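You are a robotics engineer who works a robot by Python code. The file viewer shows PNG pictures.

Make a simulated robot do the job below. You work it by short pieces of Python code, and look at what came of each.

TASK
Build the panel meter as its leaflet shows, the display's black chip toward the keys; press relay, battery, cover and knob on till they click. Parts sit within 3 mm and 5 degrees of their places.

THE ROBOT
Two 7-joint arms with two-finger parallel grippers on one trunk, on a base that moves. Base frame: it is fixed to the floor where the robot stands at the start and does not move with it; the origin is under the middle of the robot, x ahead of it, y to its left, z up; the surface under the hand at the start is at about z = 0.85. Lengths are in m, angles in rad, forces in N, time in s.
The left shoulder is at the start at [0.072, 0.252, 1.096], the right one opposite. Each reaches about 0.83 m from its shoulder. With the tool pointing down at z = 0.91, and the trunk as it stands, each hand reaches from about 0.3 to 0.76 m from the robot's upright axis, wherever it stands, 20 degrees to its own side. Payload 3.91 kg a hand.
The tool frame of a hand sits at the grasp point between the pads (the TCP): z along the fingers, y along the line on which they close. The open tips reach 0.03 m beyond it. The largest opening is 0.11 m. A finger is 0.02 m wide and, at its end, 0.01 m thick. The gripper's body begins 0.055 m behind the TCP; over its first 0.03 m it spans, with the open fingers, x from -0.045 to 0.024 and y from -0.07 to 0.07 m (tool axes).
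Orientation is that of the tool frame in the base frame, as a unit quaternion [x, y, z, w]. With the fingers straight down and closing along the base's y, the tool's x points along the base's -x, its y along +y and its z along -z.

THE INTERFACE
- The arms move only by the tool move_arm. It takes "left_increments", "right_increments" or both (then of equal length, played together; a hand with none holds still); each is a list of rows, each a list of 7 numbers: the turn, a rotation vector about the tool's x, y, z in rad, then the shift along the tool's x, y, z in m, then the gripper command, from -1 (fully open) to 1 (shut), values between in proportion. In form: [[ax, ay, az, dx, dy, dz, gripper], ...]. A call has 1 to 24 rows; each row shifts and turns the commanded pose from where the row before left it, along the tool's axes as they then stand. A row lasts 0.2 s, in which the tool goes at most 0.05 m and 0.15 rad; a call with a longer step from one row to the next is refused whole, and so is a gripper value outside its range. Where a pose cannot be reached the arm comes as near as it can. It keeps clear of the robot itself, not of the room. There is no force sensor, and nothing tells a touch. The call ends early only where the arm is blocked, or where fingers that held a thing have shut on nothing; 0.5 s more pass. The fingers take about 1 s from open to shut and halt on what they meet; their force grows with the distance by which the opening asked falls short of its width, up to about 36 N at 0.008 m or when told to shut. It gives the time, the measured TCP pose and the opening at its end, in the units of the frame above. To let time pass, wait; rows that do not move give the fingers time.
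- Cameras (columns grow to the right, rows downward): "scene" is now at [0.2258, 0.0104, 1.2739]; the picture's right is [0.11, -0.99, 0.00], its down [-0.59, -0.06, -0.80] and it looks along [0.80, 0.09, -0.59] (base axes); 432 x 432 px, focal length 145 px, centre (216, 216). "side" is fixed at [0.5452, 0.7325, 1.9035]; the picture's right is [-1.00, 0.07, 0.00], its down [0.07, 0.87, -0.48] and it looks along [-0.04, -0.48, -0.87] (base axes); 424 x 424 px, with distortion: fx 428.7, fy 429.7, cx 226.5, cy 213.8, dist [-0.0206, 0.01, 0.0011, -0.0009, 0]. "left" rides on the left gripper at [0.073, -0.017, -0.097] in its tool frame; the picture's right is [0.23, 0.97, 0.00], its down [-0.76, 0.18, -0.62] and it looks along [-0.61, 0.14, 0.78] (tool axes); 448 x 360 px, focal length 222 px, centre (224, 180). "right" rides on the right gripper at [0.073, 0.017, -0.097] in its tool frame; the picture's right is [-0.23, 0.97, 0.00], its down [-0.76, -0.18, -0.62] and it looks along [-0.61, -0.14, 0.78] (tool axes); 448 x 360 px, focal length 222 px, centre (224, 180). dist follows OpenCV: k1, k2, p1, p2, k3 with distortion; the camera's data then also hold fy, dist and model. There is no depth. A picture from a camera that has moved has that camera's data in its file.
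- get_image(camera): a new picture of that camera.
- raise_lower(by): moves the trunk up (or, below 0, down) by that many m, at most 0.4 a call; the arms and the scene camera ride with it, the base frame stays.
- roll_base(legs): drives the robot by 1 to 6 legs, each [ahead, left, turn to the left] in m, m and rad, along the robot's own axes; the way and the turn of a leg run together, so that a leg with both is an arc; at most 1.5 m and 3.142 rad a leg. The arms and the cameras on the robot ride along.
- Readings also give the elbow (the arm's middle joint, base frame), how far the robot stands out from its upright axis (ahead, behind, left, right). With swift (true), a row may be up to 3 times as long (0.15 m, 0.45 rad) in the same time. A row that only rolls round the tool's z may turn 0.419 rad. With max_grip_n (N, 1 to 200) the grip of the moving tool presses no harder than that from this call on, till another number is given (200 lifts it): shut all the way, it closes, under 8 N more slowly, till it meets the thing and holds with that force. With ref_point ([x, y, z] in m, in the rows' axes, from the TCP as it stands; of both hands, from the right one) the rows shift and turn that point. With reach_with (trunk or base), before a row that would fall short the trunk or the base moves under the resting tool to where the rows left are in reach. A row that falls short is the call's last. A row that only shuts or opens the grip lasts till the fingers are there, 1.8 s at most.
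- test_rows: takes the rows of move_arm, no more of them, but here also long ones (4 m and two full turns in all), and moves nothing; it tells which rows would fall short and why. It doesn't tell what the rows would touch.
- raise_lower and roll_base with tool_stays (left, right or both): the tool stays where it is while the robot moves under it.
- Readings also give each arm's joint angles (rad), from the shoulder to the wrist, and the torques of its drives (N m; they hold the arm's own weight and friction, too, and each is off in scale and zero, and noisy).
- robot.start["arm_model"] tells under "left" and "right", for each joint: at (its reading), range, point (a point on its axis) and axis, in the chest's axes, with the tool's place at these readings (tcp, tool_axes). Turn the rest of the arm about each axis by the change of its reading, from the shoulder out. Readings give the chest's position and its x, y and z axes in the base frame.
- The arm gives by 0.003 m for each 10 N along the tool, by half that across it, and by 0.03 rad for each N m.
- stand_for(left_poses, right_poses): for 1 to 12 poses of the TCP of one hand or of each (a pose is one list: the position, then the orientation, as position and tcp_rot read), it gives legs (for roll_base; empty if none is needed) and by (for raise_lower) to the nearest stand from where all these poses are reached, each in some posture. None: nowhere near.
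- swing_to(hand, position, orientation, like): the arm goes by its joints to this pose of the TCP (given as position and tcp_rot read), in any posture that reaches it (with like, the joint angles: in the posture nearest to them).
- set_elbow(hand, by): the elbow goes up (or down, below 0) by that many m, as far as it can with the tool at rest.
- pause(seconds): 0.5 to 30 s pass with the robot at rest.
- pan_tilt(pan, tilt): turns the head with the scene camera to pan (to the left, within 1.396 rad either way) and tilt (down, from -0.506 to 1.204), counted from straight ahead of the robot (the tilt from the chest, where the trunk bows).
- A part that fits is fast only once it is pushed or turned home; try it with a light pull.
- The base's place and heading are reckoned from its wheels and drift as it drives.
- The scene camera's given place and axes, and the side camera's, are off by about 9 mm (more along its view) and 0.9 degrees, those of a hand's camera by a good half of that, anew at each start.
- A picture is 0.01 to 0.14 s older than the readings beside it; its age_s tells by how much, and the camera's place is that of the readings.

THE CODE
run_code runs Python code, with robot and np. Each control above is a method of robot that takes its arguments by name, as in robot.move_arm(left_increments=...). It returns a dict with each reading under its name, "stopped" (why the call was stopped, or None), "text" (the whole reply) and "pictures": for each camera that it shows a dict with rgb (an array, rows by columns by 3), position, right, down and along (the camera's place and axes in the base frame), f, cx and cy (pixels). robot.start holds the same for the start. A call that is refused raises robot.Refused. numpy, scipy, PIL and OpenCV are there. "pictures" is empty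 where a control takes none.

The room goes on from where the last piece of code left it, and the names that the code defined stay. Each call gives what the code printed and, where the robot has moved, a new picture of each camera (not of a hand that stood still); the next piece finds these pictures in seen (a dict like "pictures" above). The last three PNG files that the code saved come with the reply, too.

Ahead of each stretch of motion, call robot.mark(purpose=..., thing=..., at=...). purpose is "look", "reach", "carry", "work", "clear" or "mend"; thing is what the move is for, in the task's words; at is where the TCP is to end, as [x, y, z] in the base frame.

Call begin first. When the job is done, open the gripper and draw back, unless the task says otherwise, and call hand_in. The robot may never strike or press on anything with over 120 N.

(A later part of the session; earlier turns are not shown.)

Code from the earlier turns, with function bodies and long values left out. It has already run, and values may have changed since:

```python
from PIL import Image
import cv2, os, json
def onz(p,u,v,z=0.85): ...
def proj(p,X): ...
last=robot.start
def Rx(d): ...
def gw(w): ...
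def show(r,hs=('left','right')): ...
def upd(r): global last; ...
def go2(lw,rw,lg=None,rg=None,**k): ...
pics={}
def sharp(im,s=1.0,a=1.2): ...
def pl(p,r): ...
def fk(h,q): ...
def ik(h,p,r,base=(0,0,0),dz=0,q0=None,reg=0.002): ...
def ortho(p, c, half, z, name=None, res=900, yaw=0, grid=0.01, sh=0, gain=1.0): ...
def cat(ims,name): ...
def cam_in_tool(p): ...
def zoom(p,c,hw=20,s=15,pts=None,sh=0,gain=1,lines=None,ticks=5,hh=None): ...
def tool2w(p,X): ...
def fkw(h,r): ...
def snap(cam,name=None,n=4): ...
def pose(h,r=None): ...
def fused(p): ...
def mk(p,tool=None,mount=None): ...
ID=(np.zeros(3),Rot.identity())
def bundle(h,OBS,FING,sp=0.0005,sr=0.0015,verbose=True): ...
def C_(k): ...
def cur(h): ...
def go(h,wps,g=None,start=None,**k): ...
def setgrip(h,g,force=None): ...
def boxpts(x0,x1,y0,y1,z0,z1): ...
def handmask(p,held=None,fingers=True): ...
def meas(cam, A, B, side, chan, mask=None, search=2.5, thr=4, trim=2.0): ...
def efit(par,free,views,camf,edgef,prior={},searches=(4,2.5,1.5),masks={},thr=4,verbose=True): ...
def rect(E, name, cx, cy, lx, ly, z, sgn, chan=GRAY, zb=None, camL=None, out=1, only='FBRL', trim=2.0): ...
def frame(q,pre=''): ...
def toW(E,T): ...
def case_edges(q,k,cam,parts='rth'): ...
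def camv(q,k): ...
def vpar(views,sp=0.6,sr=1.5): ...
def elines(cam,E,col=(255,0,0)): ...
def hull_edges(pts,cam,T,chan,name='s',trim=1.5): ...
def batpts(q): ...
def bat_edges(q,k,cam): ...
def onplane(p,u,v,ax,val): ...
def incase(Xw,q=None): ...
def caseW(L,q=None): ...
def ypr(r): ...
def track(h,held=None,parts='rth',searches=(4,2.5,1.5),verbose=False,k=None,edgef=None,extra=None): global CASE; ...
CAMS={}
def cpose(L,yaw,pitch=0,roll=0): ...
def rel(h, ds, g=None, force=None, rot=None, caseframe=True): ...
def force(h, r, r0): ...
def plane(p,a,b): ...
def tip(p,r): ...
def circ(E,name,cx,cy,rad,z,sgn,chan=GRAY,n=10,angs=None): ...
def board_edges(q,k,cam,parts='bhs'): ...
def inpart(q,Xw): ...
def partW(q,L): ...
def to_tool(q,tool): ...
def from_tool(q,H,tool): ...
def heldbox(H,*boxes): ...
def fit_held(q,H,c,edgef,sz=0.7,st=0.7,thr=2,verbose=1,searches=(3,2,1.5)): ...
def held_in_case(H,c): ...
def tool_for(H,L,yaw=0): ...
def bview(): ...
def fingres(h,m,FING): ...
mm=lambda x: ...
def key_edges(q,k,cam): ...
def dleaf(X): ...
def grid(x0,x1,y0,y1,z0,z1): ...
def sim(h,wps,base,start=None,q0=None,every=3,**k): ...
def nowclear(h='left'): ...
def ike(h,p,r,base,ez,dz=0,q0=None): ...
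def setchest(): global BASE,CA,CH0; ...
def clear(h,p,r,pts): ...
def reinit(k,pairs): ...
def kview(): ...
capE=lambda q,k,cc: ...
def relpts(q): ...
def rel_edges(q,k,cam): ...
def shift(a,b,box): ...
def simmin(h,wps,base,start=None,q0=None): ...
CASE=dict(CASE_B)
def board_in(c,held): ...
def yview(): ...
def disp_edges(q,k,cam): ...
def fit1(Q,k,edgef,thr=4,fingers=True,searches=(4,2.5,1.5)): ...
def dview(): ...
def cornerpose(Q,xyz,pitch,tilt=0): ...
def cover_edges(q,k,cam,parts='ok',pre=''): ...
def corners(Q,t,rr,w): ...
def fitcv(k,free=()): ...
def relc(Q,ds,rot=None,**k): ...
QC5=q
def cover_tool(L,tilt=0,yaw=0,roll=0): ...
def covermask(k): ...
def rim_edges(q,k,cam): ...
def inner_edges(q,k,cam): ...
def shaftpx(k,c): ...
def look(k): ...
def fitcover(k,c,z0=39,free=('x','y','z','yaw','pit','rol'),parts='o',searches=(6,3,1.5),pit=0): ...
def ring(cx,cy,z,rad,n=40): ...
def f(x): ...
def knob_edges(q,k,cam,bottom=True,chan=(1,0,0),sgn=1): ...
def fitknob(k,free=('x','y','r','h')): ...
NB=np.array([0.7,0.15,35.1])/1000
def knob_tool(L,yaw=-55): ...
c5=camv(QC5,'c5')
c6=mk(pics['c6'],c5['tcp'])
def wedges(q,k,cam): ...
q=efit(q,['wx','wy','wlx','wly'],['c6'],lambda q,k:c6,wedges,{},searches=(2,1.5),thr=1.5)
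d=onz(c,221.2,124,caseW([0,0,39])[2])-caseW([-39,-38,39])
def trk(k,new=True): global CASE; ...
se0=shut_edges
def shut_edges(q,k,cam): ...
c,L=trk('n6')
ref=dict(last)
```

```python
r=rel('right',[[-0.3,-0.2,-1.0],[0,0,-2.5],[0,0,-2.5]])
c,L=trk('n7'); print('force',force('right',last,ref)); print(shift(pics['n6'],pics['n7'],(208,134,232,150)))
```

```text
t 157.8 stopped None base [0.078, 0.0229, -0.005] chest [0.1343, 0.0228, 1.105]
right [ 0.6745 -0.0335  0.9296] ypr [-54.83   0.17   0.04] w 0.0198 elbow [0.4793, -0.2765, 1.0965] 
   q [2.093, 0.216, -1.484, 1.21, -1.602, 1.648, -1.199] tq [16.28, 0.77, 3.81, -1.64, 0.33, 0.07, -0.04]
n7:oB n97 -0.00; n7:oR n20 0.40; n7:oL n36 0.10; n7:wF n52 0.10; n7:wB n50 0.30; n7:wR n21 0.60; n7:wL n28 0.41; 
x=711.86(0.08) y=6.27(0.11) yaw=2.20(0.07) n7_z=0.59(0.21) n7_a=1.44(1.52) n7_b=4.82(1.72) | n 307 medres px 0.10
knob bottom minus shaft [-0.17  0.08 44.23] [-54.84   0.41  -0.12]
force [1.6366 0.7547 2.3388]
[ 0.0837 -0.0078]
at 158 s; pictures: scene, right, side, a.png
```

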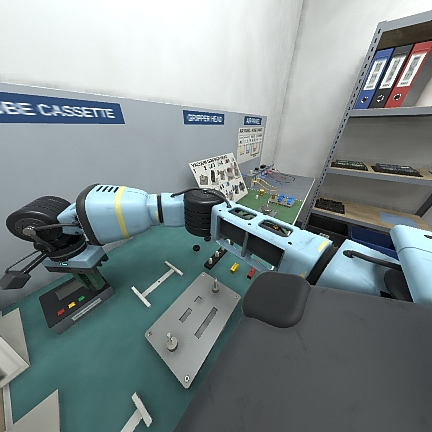

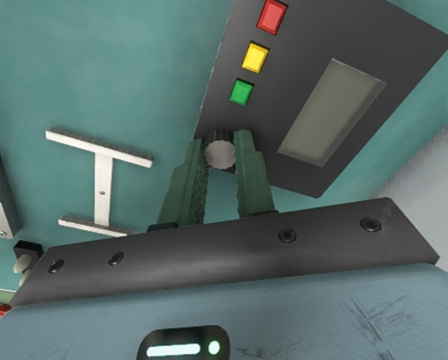

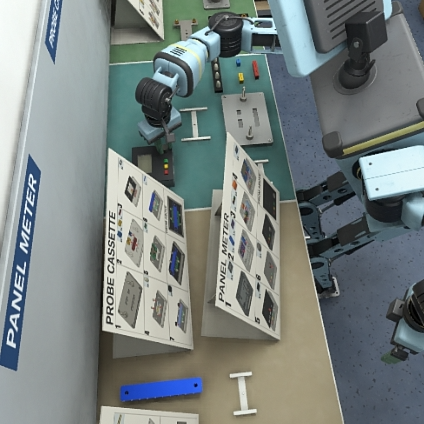

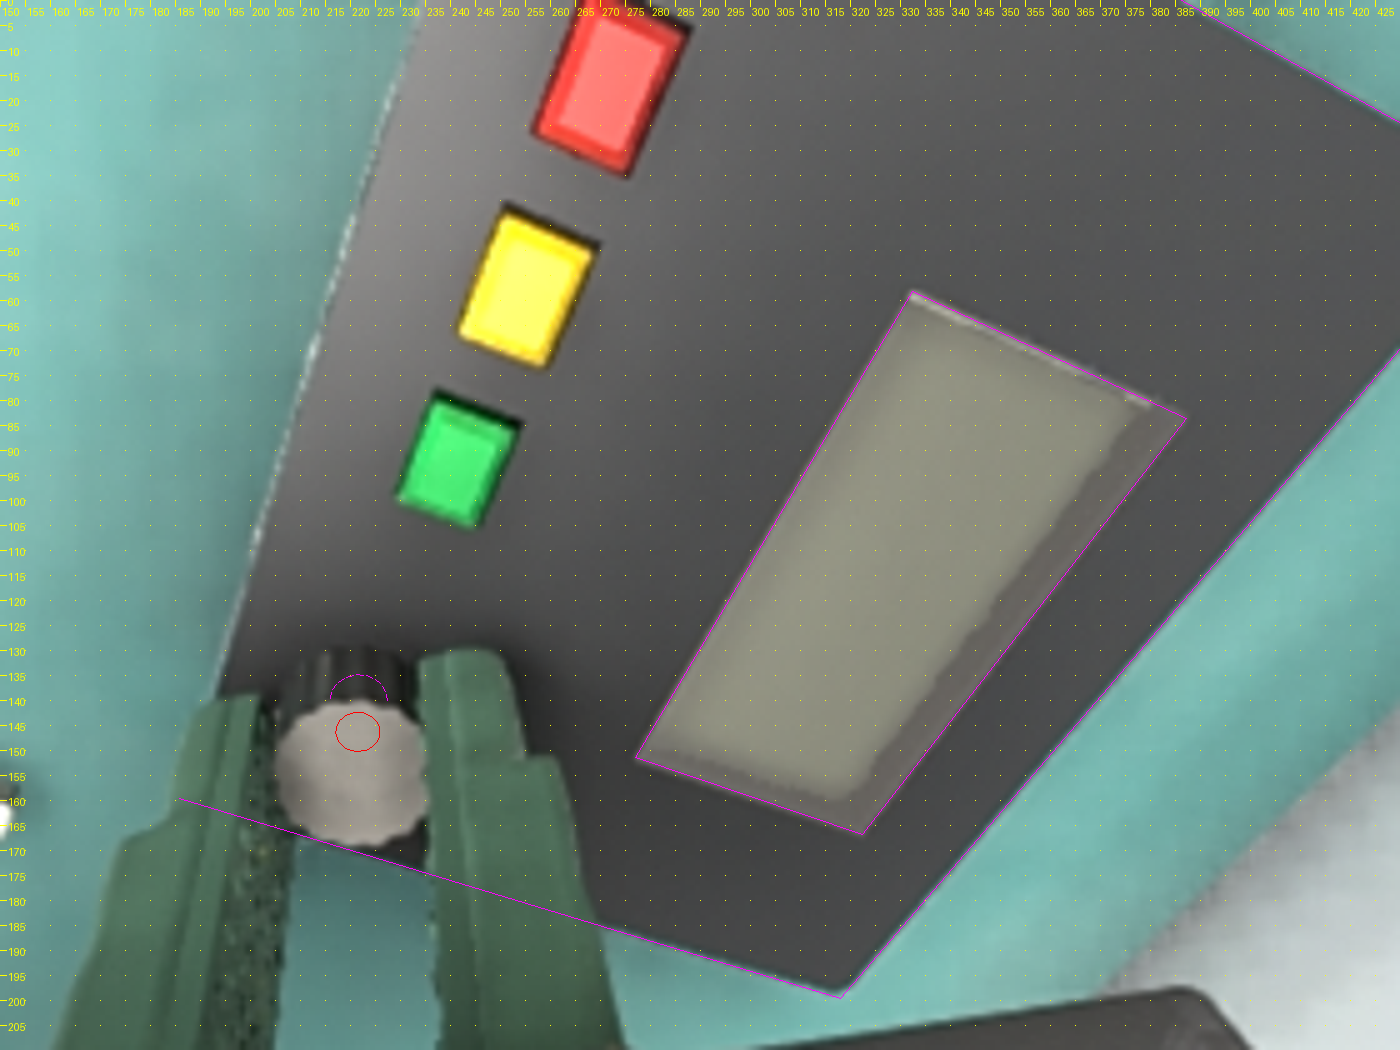

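```python
robot.mark(purpose='work',thing='knob',at=[float(v) for v in knob_tool([-39,-38,40])[0]])
r=rel('right',[[0,0,-3],[0,0,-3],[0,0,-3.5],[0,0,-3.5],[0,0,-3.5]])
c,L=trk('n8'); print('force',force('right',last,ref)); print(shift(pics['n6'],pics['n8'],(208,134,232,150)))
snap('side','d10',6)
```

```text
t 159.0 stopped None base [0.078, 0.0229, -0.005] chest [0.1309, 0.0225, 1.1048]
right [ 0.6746 -0.0344  0.9268] ypr [-54.82   0.06   0.46] w 0.0198 elbow [0.4816, -0.273, 1.0945] 
   q [2.087, 0.215, -1.485, 1.206, -1.611, 1.639, -1.203] tq [5.05, -0.03, -0.75, -1.66, 0.21, -0.78, -0.05]
n8:oB n97 0.00; n8:oR n22 0.40; n8:oL n34 0.20; n8:wF n52 0.10; n8:wB n51 0.30; n8:wR n22 0.50; n8:wL n28 0.40; 
x=711.41(0.08) y=6.54(0.11) yaw=2.24(0.07) n8_z=0.56(0.18) n8_a=1.17(1.53) n8_b=5.14(1.53) | n 309 medres px 0.19
knob bottom minus shaft [ 0.36  0.26 41.45] [-54.81   0.25   0.24]
force [-0.9162 -2.5603 22.4416]
[ 0.1764 -0.0598]
at 159 s; pictures: scene, side, a.png
```

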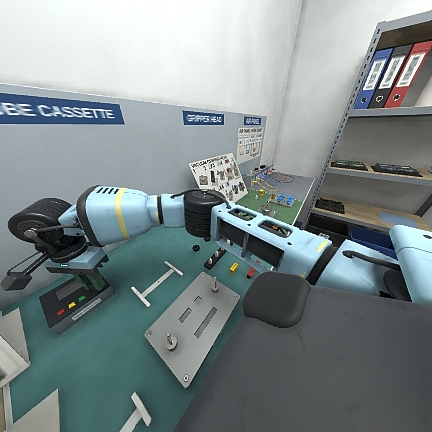

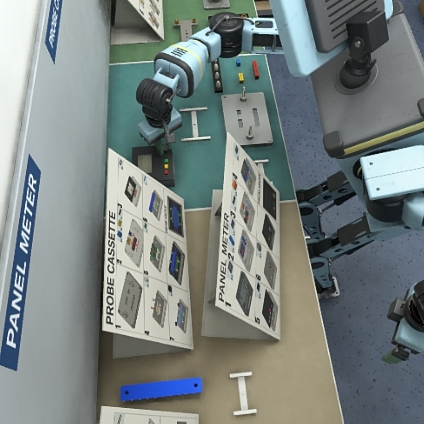

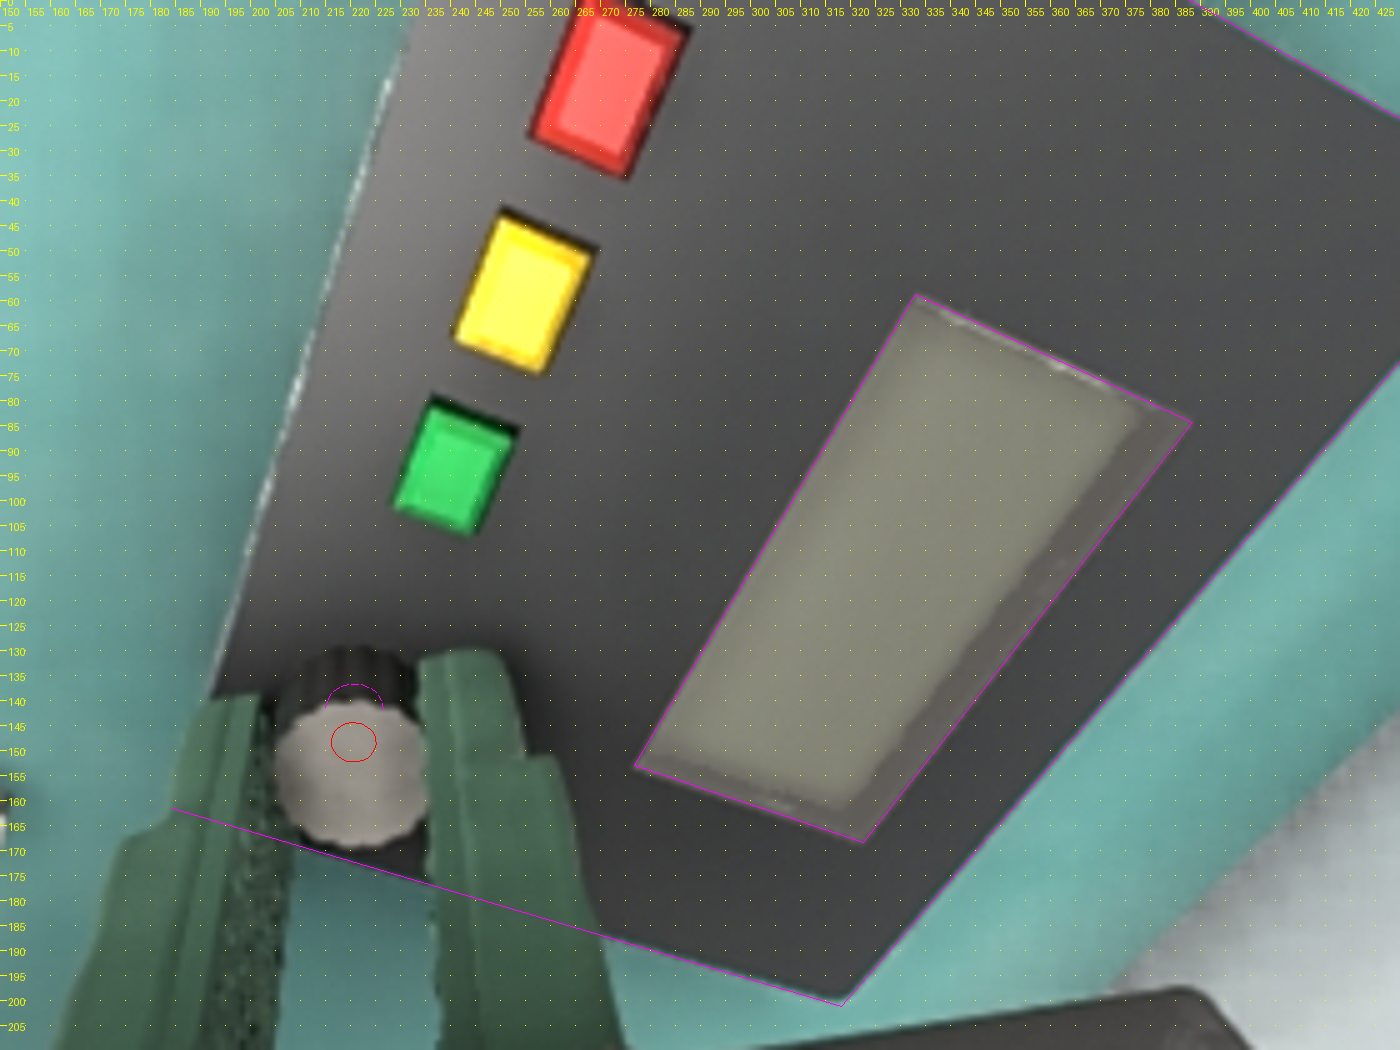

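```python
z8=L[2]; tz8=c['tcp'][0][2]
r=rel('right',[[0,0,5],[0,0,5],[0,0,5],[0,0,2.3],[0,0,2.2]])
print('force',force('right',last,ref))
k='n9'; snap('right',k,4); snap('side','d11',6); c=camv({},k)
print('tcp rise',(c['tcp'][0][2]-camv({},'n8')['tcp'][0][2])*1000)
print('knob',shift(pics['n8'],pics[k],(208,134,232,150)),'green key',shift(pics['n8'],pics[k],(220,72,262,115)),'red key',shift(pics['n8'],pics[k],(248,2,295,42)),'back corner',shift(pics['n8'],pics[k],(295,178,340,206)),'H piece',shift(pics['n8'],pics[k],(120,145,165,180)))
print('for comparison n7->n8 green',shift(pics['n7'],pics['n8'],(220,72,262,115)))
cat([zoom(pics[k_],(155,165),28,14,gain=1.5) for k_ in('d10','d11')],'b.png')
```

```text
t 160.3 stopped None base [0.078, 0.0229, -0.005] chest [0.1335, 0.0217, 1.1048]
right [ 0.6751 -0.0338  0.9304] ypr [-54.85   0.19  -0.31] w 0.0198 elbow [0.4809, -0.2733, 1.0963] 
   q [2.096, 0.209, -1.484, 1.199, -1.599, 1.656, -1.203] tq [19.45, 0.22, 5.24, -1.66, 0.07, -0.47, -0.06]
force [-0.6287 -0.7012 -2.1239]
tcp rise 3.9578818753539524
knob [-0.0432  0.0865] green key [-0.08    0.0939] red key [-0.1318 -0.0226] back corner [0.0614 0.0715] H piece [ 2.206  -2.5958]
for comparison n7->n8 green [-0.6178  1.3783]
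at 160 s; pictures: scene, right, side, b.png
```

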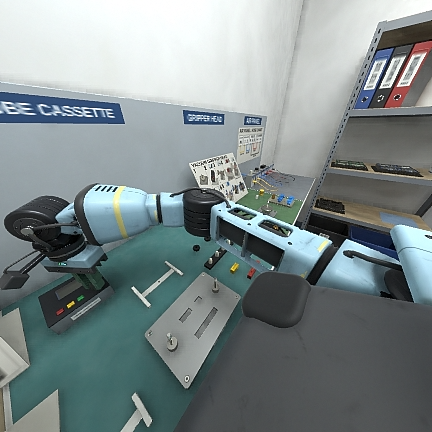

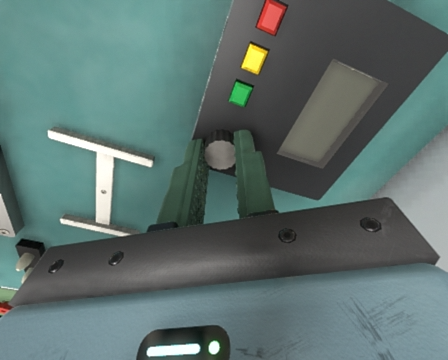

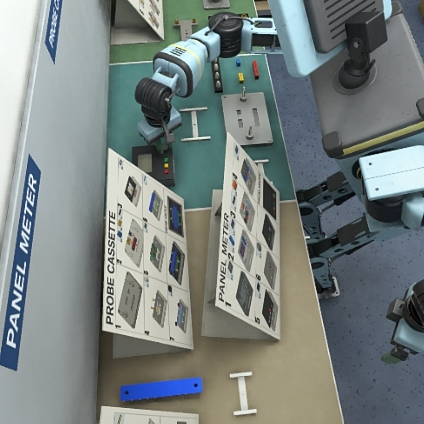

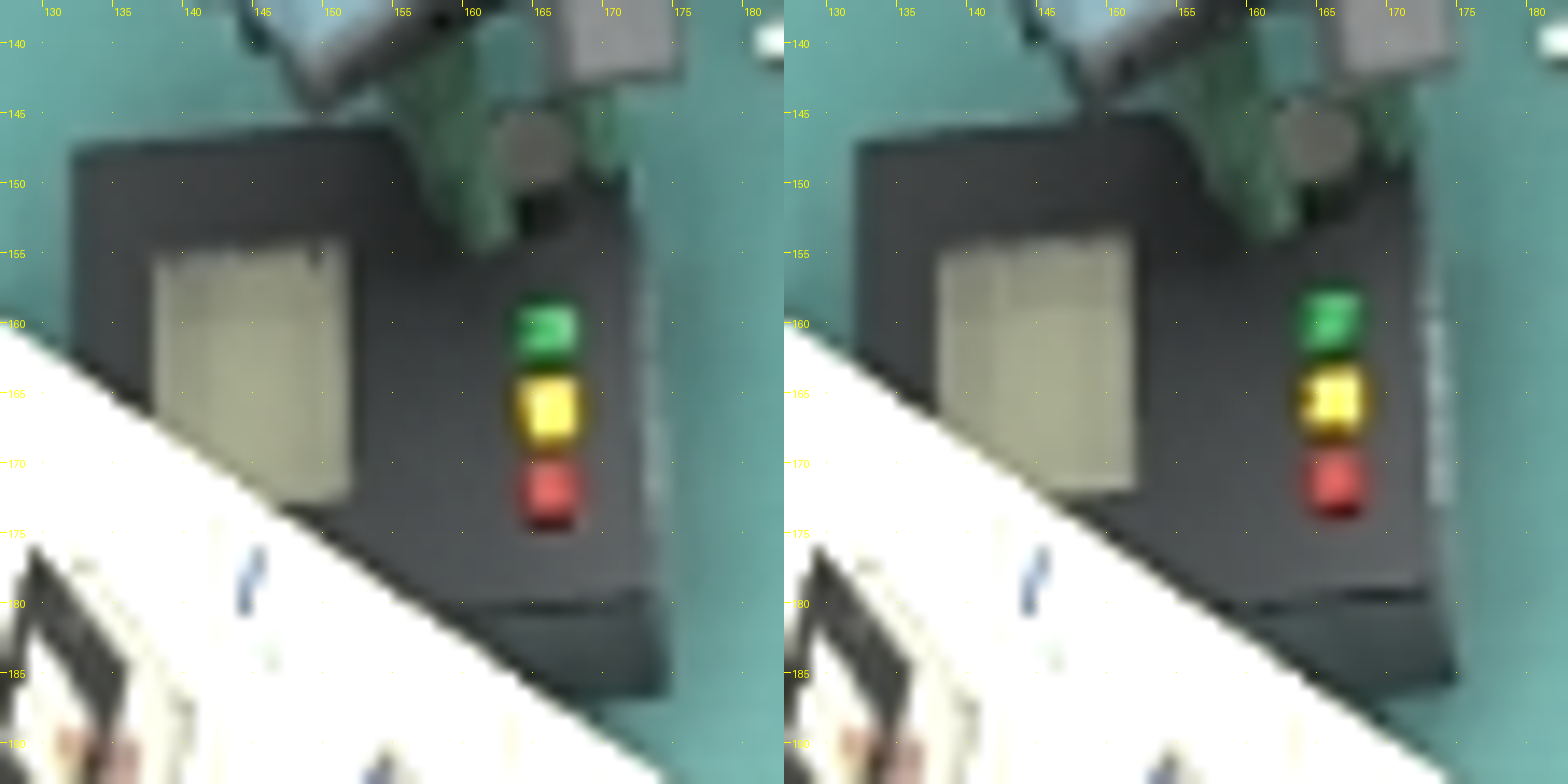

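```python
r=rel('right',[[0,0,-2.5],[0,0,-2.5]])
print('force',force('right',last,ref))
p,rr=cur('right')
robot.mark(purpose='clear',thing='knob',at=[0.64,-0.11,1.04])
r=setgrip('right',gw(0.05))
r=go('right',[(p+[0,0,0.04],rr),(np.array([0.64,-0.11,1.04]),rr)],g=-1,gspan=(0.3,1))
snap('right','z1',4); snap('side','z2',6); snap('scene','z3',6)
Image.fromarray(np.uint8(pics['z1']['rgb'])).resize((1344,1080),Image.BICUBIC).save('a.png')
cat([zoom(pics['z3'],(77,300),45,9,gain=1.5),zoom(pics['z2'],(155,165),29,14,gain=1.5)],'b.png')
cat([Image.fromarray(np.uint8(pics[k]['rgb'])).resize((848,848),Image.BICUBIC) for k in ('0side','z2')],'c.png')
```

```text
t 161.0 stopped None base [0.078, 0.0229, -0.005] chest [0.1333, 0.0215, 1.1049]
right [ 0.6744 -0.0339  0.9276] ypr [-54.87   0.25   0.13] w 0.0198 elbow [0.4818, -0.274, 1.0965] 
   q [2.089, 0.215, -1.484, 1.211, -1.606, 1.644, -1.197] tq [18.1, 0.65, 4.6, -1.43, 0.18, -0.51, -0.12]
force [-0.3238 -0.8574  0.2001]
t 161.8 stopped None base [0.078, 0.0229, -0.005] chest [0.1333, 0.0216, 1.1049]
right [ 0.6747 -0.0339  0.9276] ypr [-54.84   0.25   0.13] w 0.0501 elbow [0.4816, -0.2739, 1.0939] 
   q [2.089, 0.215, -1.484, 1.21, -1.606, 1.644, -1.199] tq [17.48, 0.8, 4.07, -2.03, 0.13, -0.37, -0.15]
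t 163.4 stopped None base [0.078, 0.023, -0.005] chest [0.1335, 0.0218, 1.1048]
right [ 0.6404 -0.1097  1.0399] ypr [-54.84  -0.04   0.08] w 0.1101 elbow [0.4547, -0.3476, 1.1587] 
   q [2.292, 0.442, -1.457, 1.429, -1.421, 1.787, -1.176] tq [16.77, -0.27, 4.48, -2.89, 0.23, -0.3, -0.02]
at 163 s; pictures: scene, right, side, a.png, b.png, c.png
```

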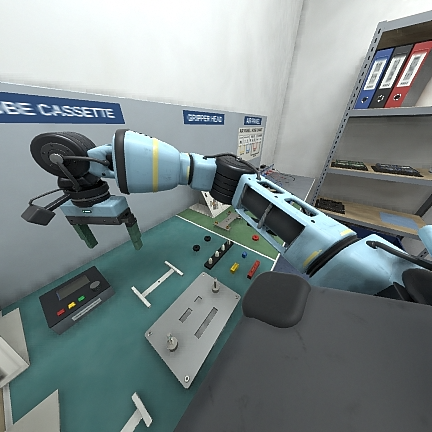

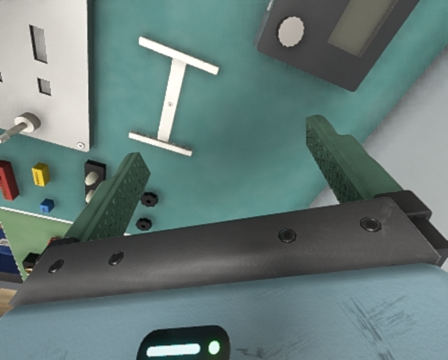

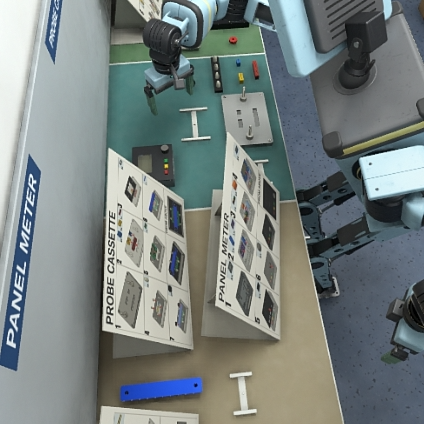

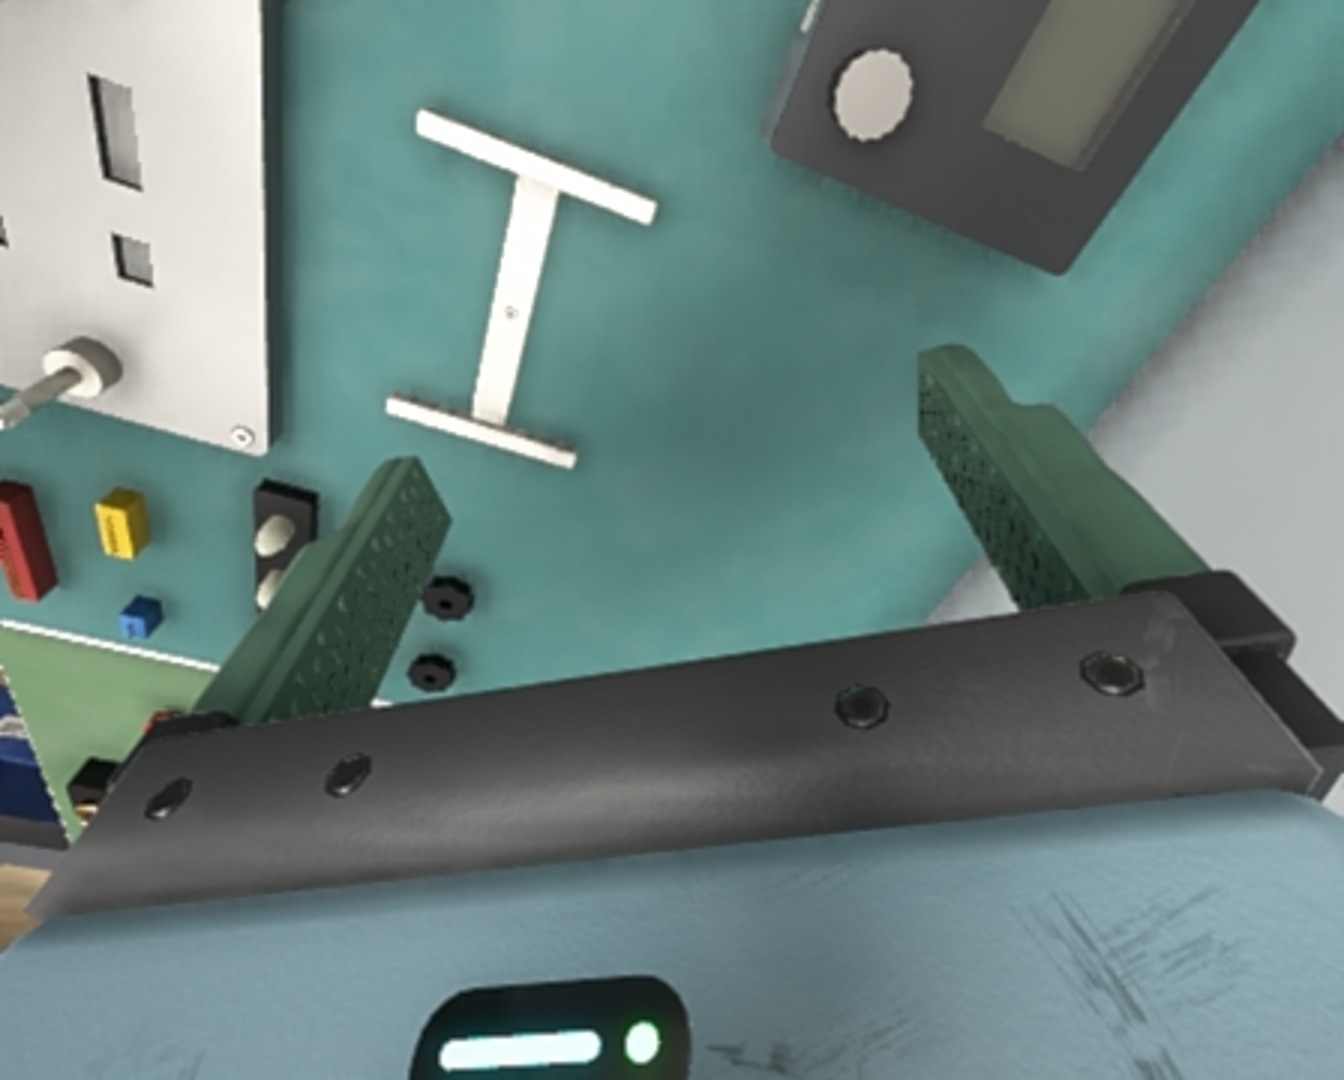

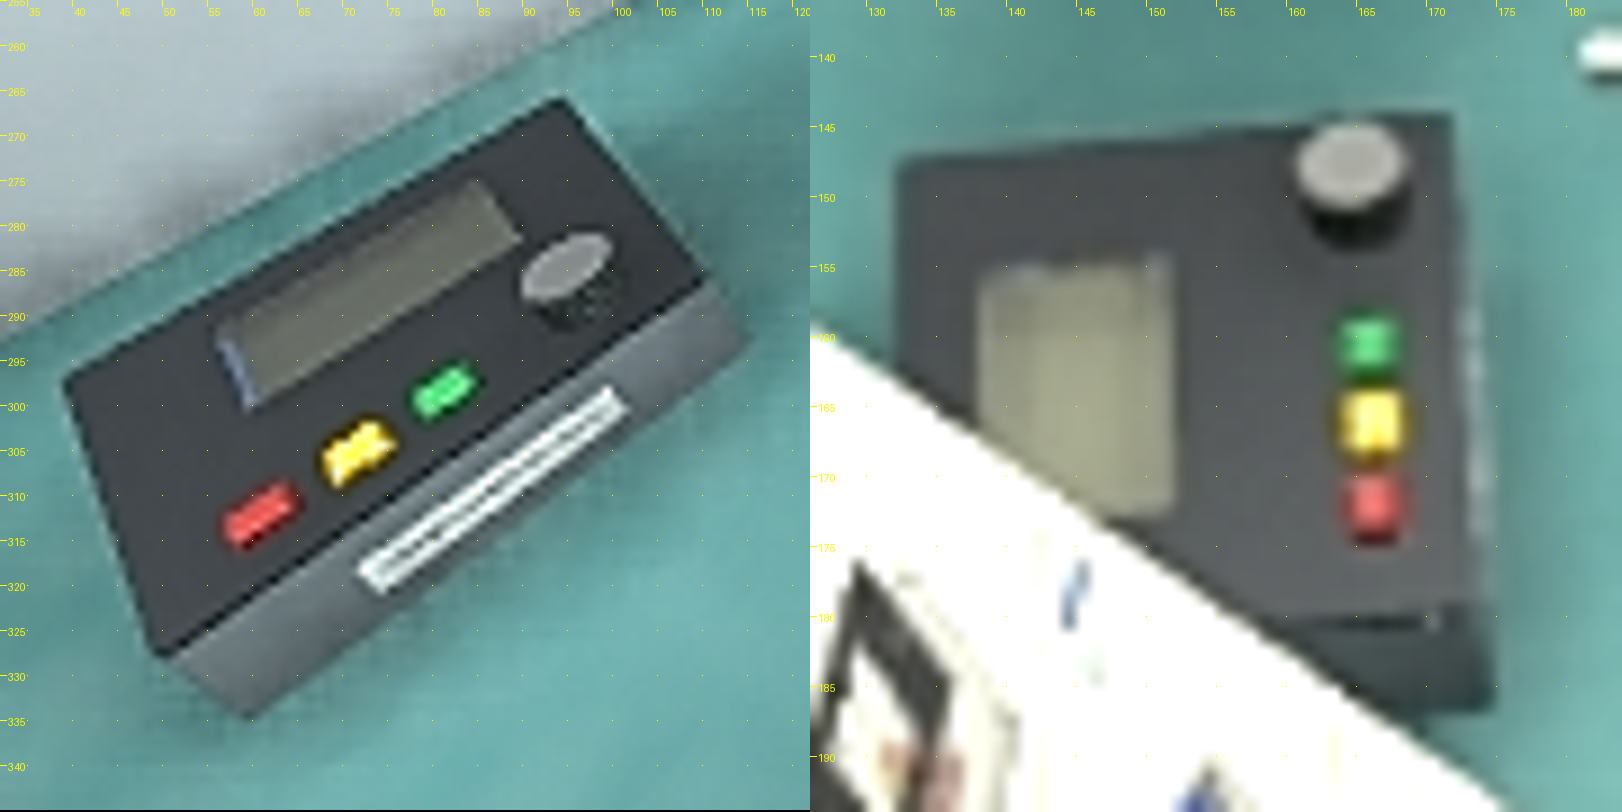

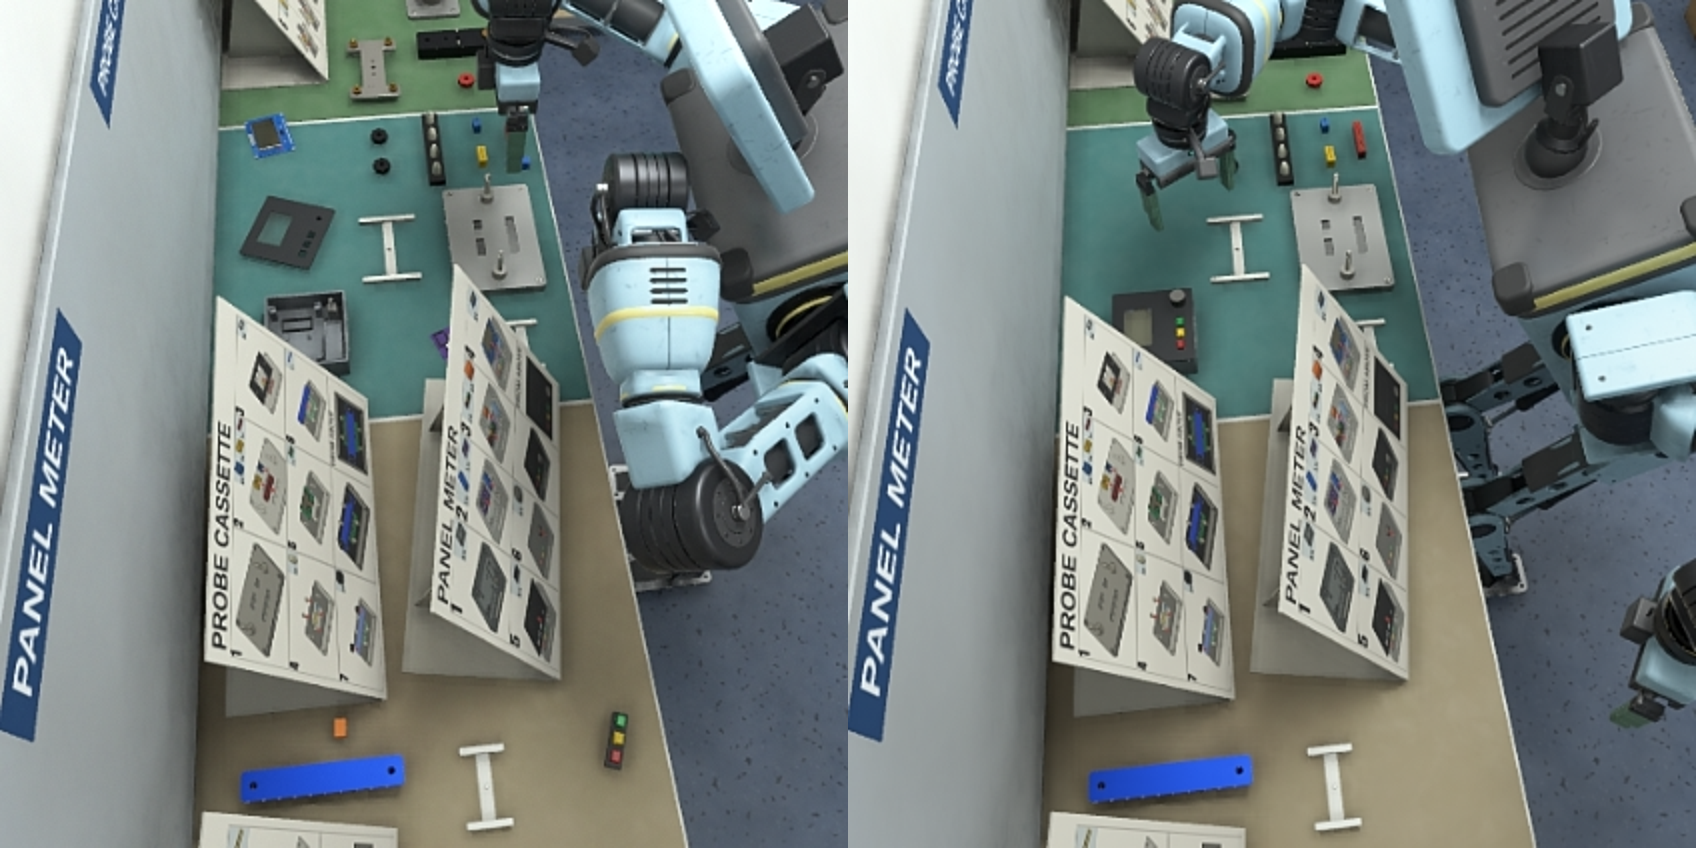

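Request:
hand_in()

```text
Handed in.
```

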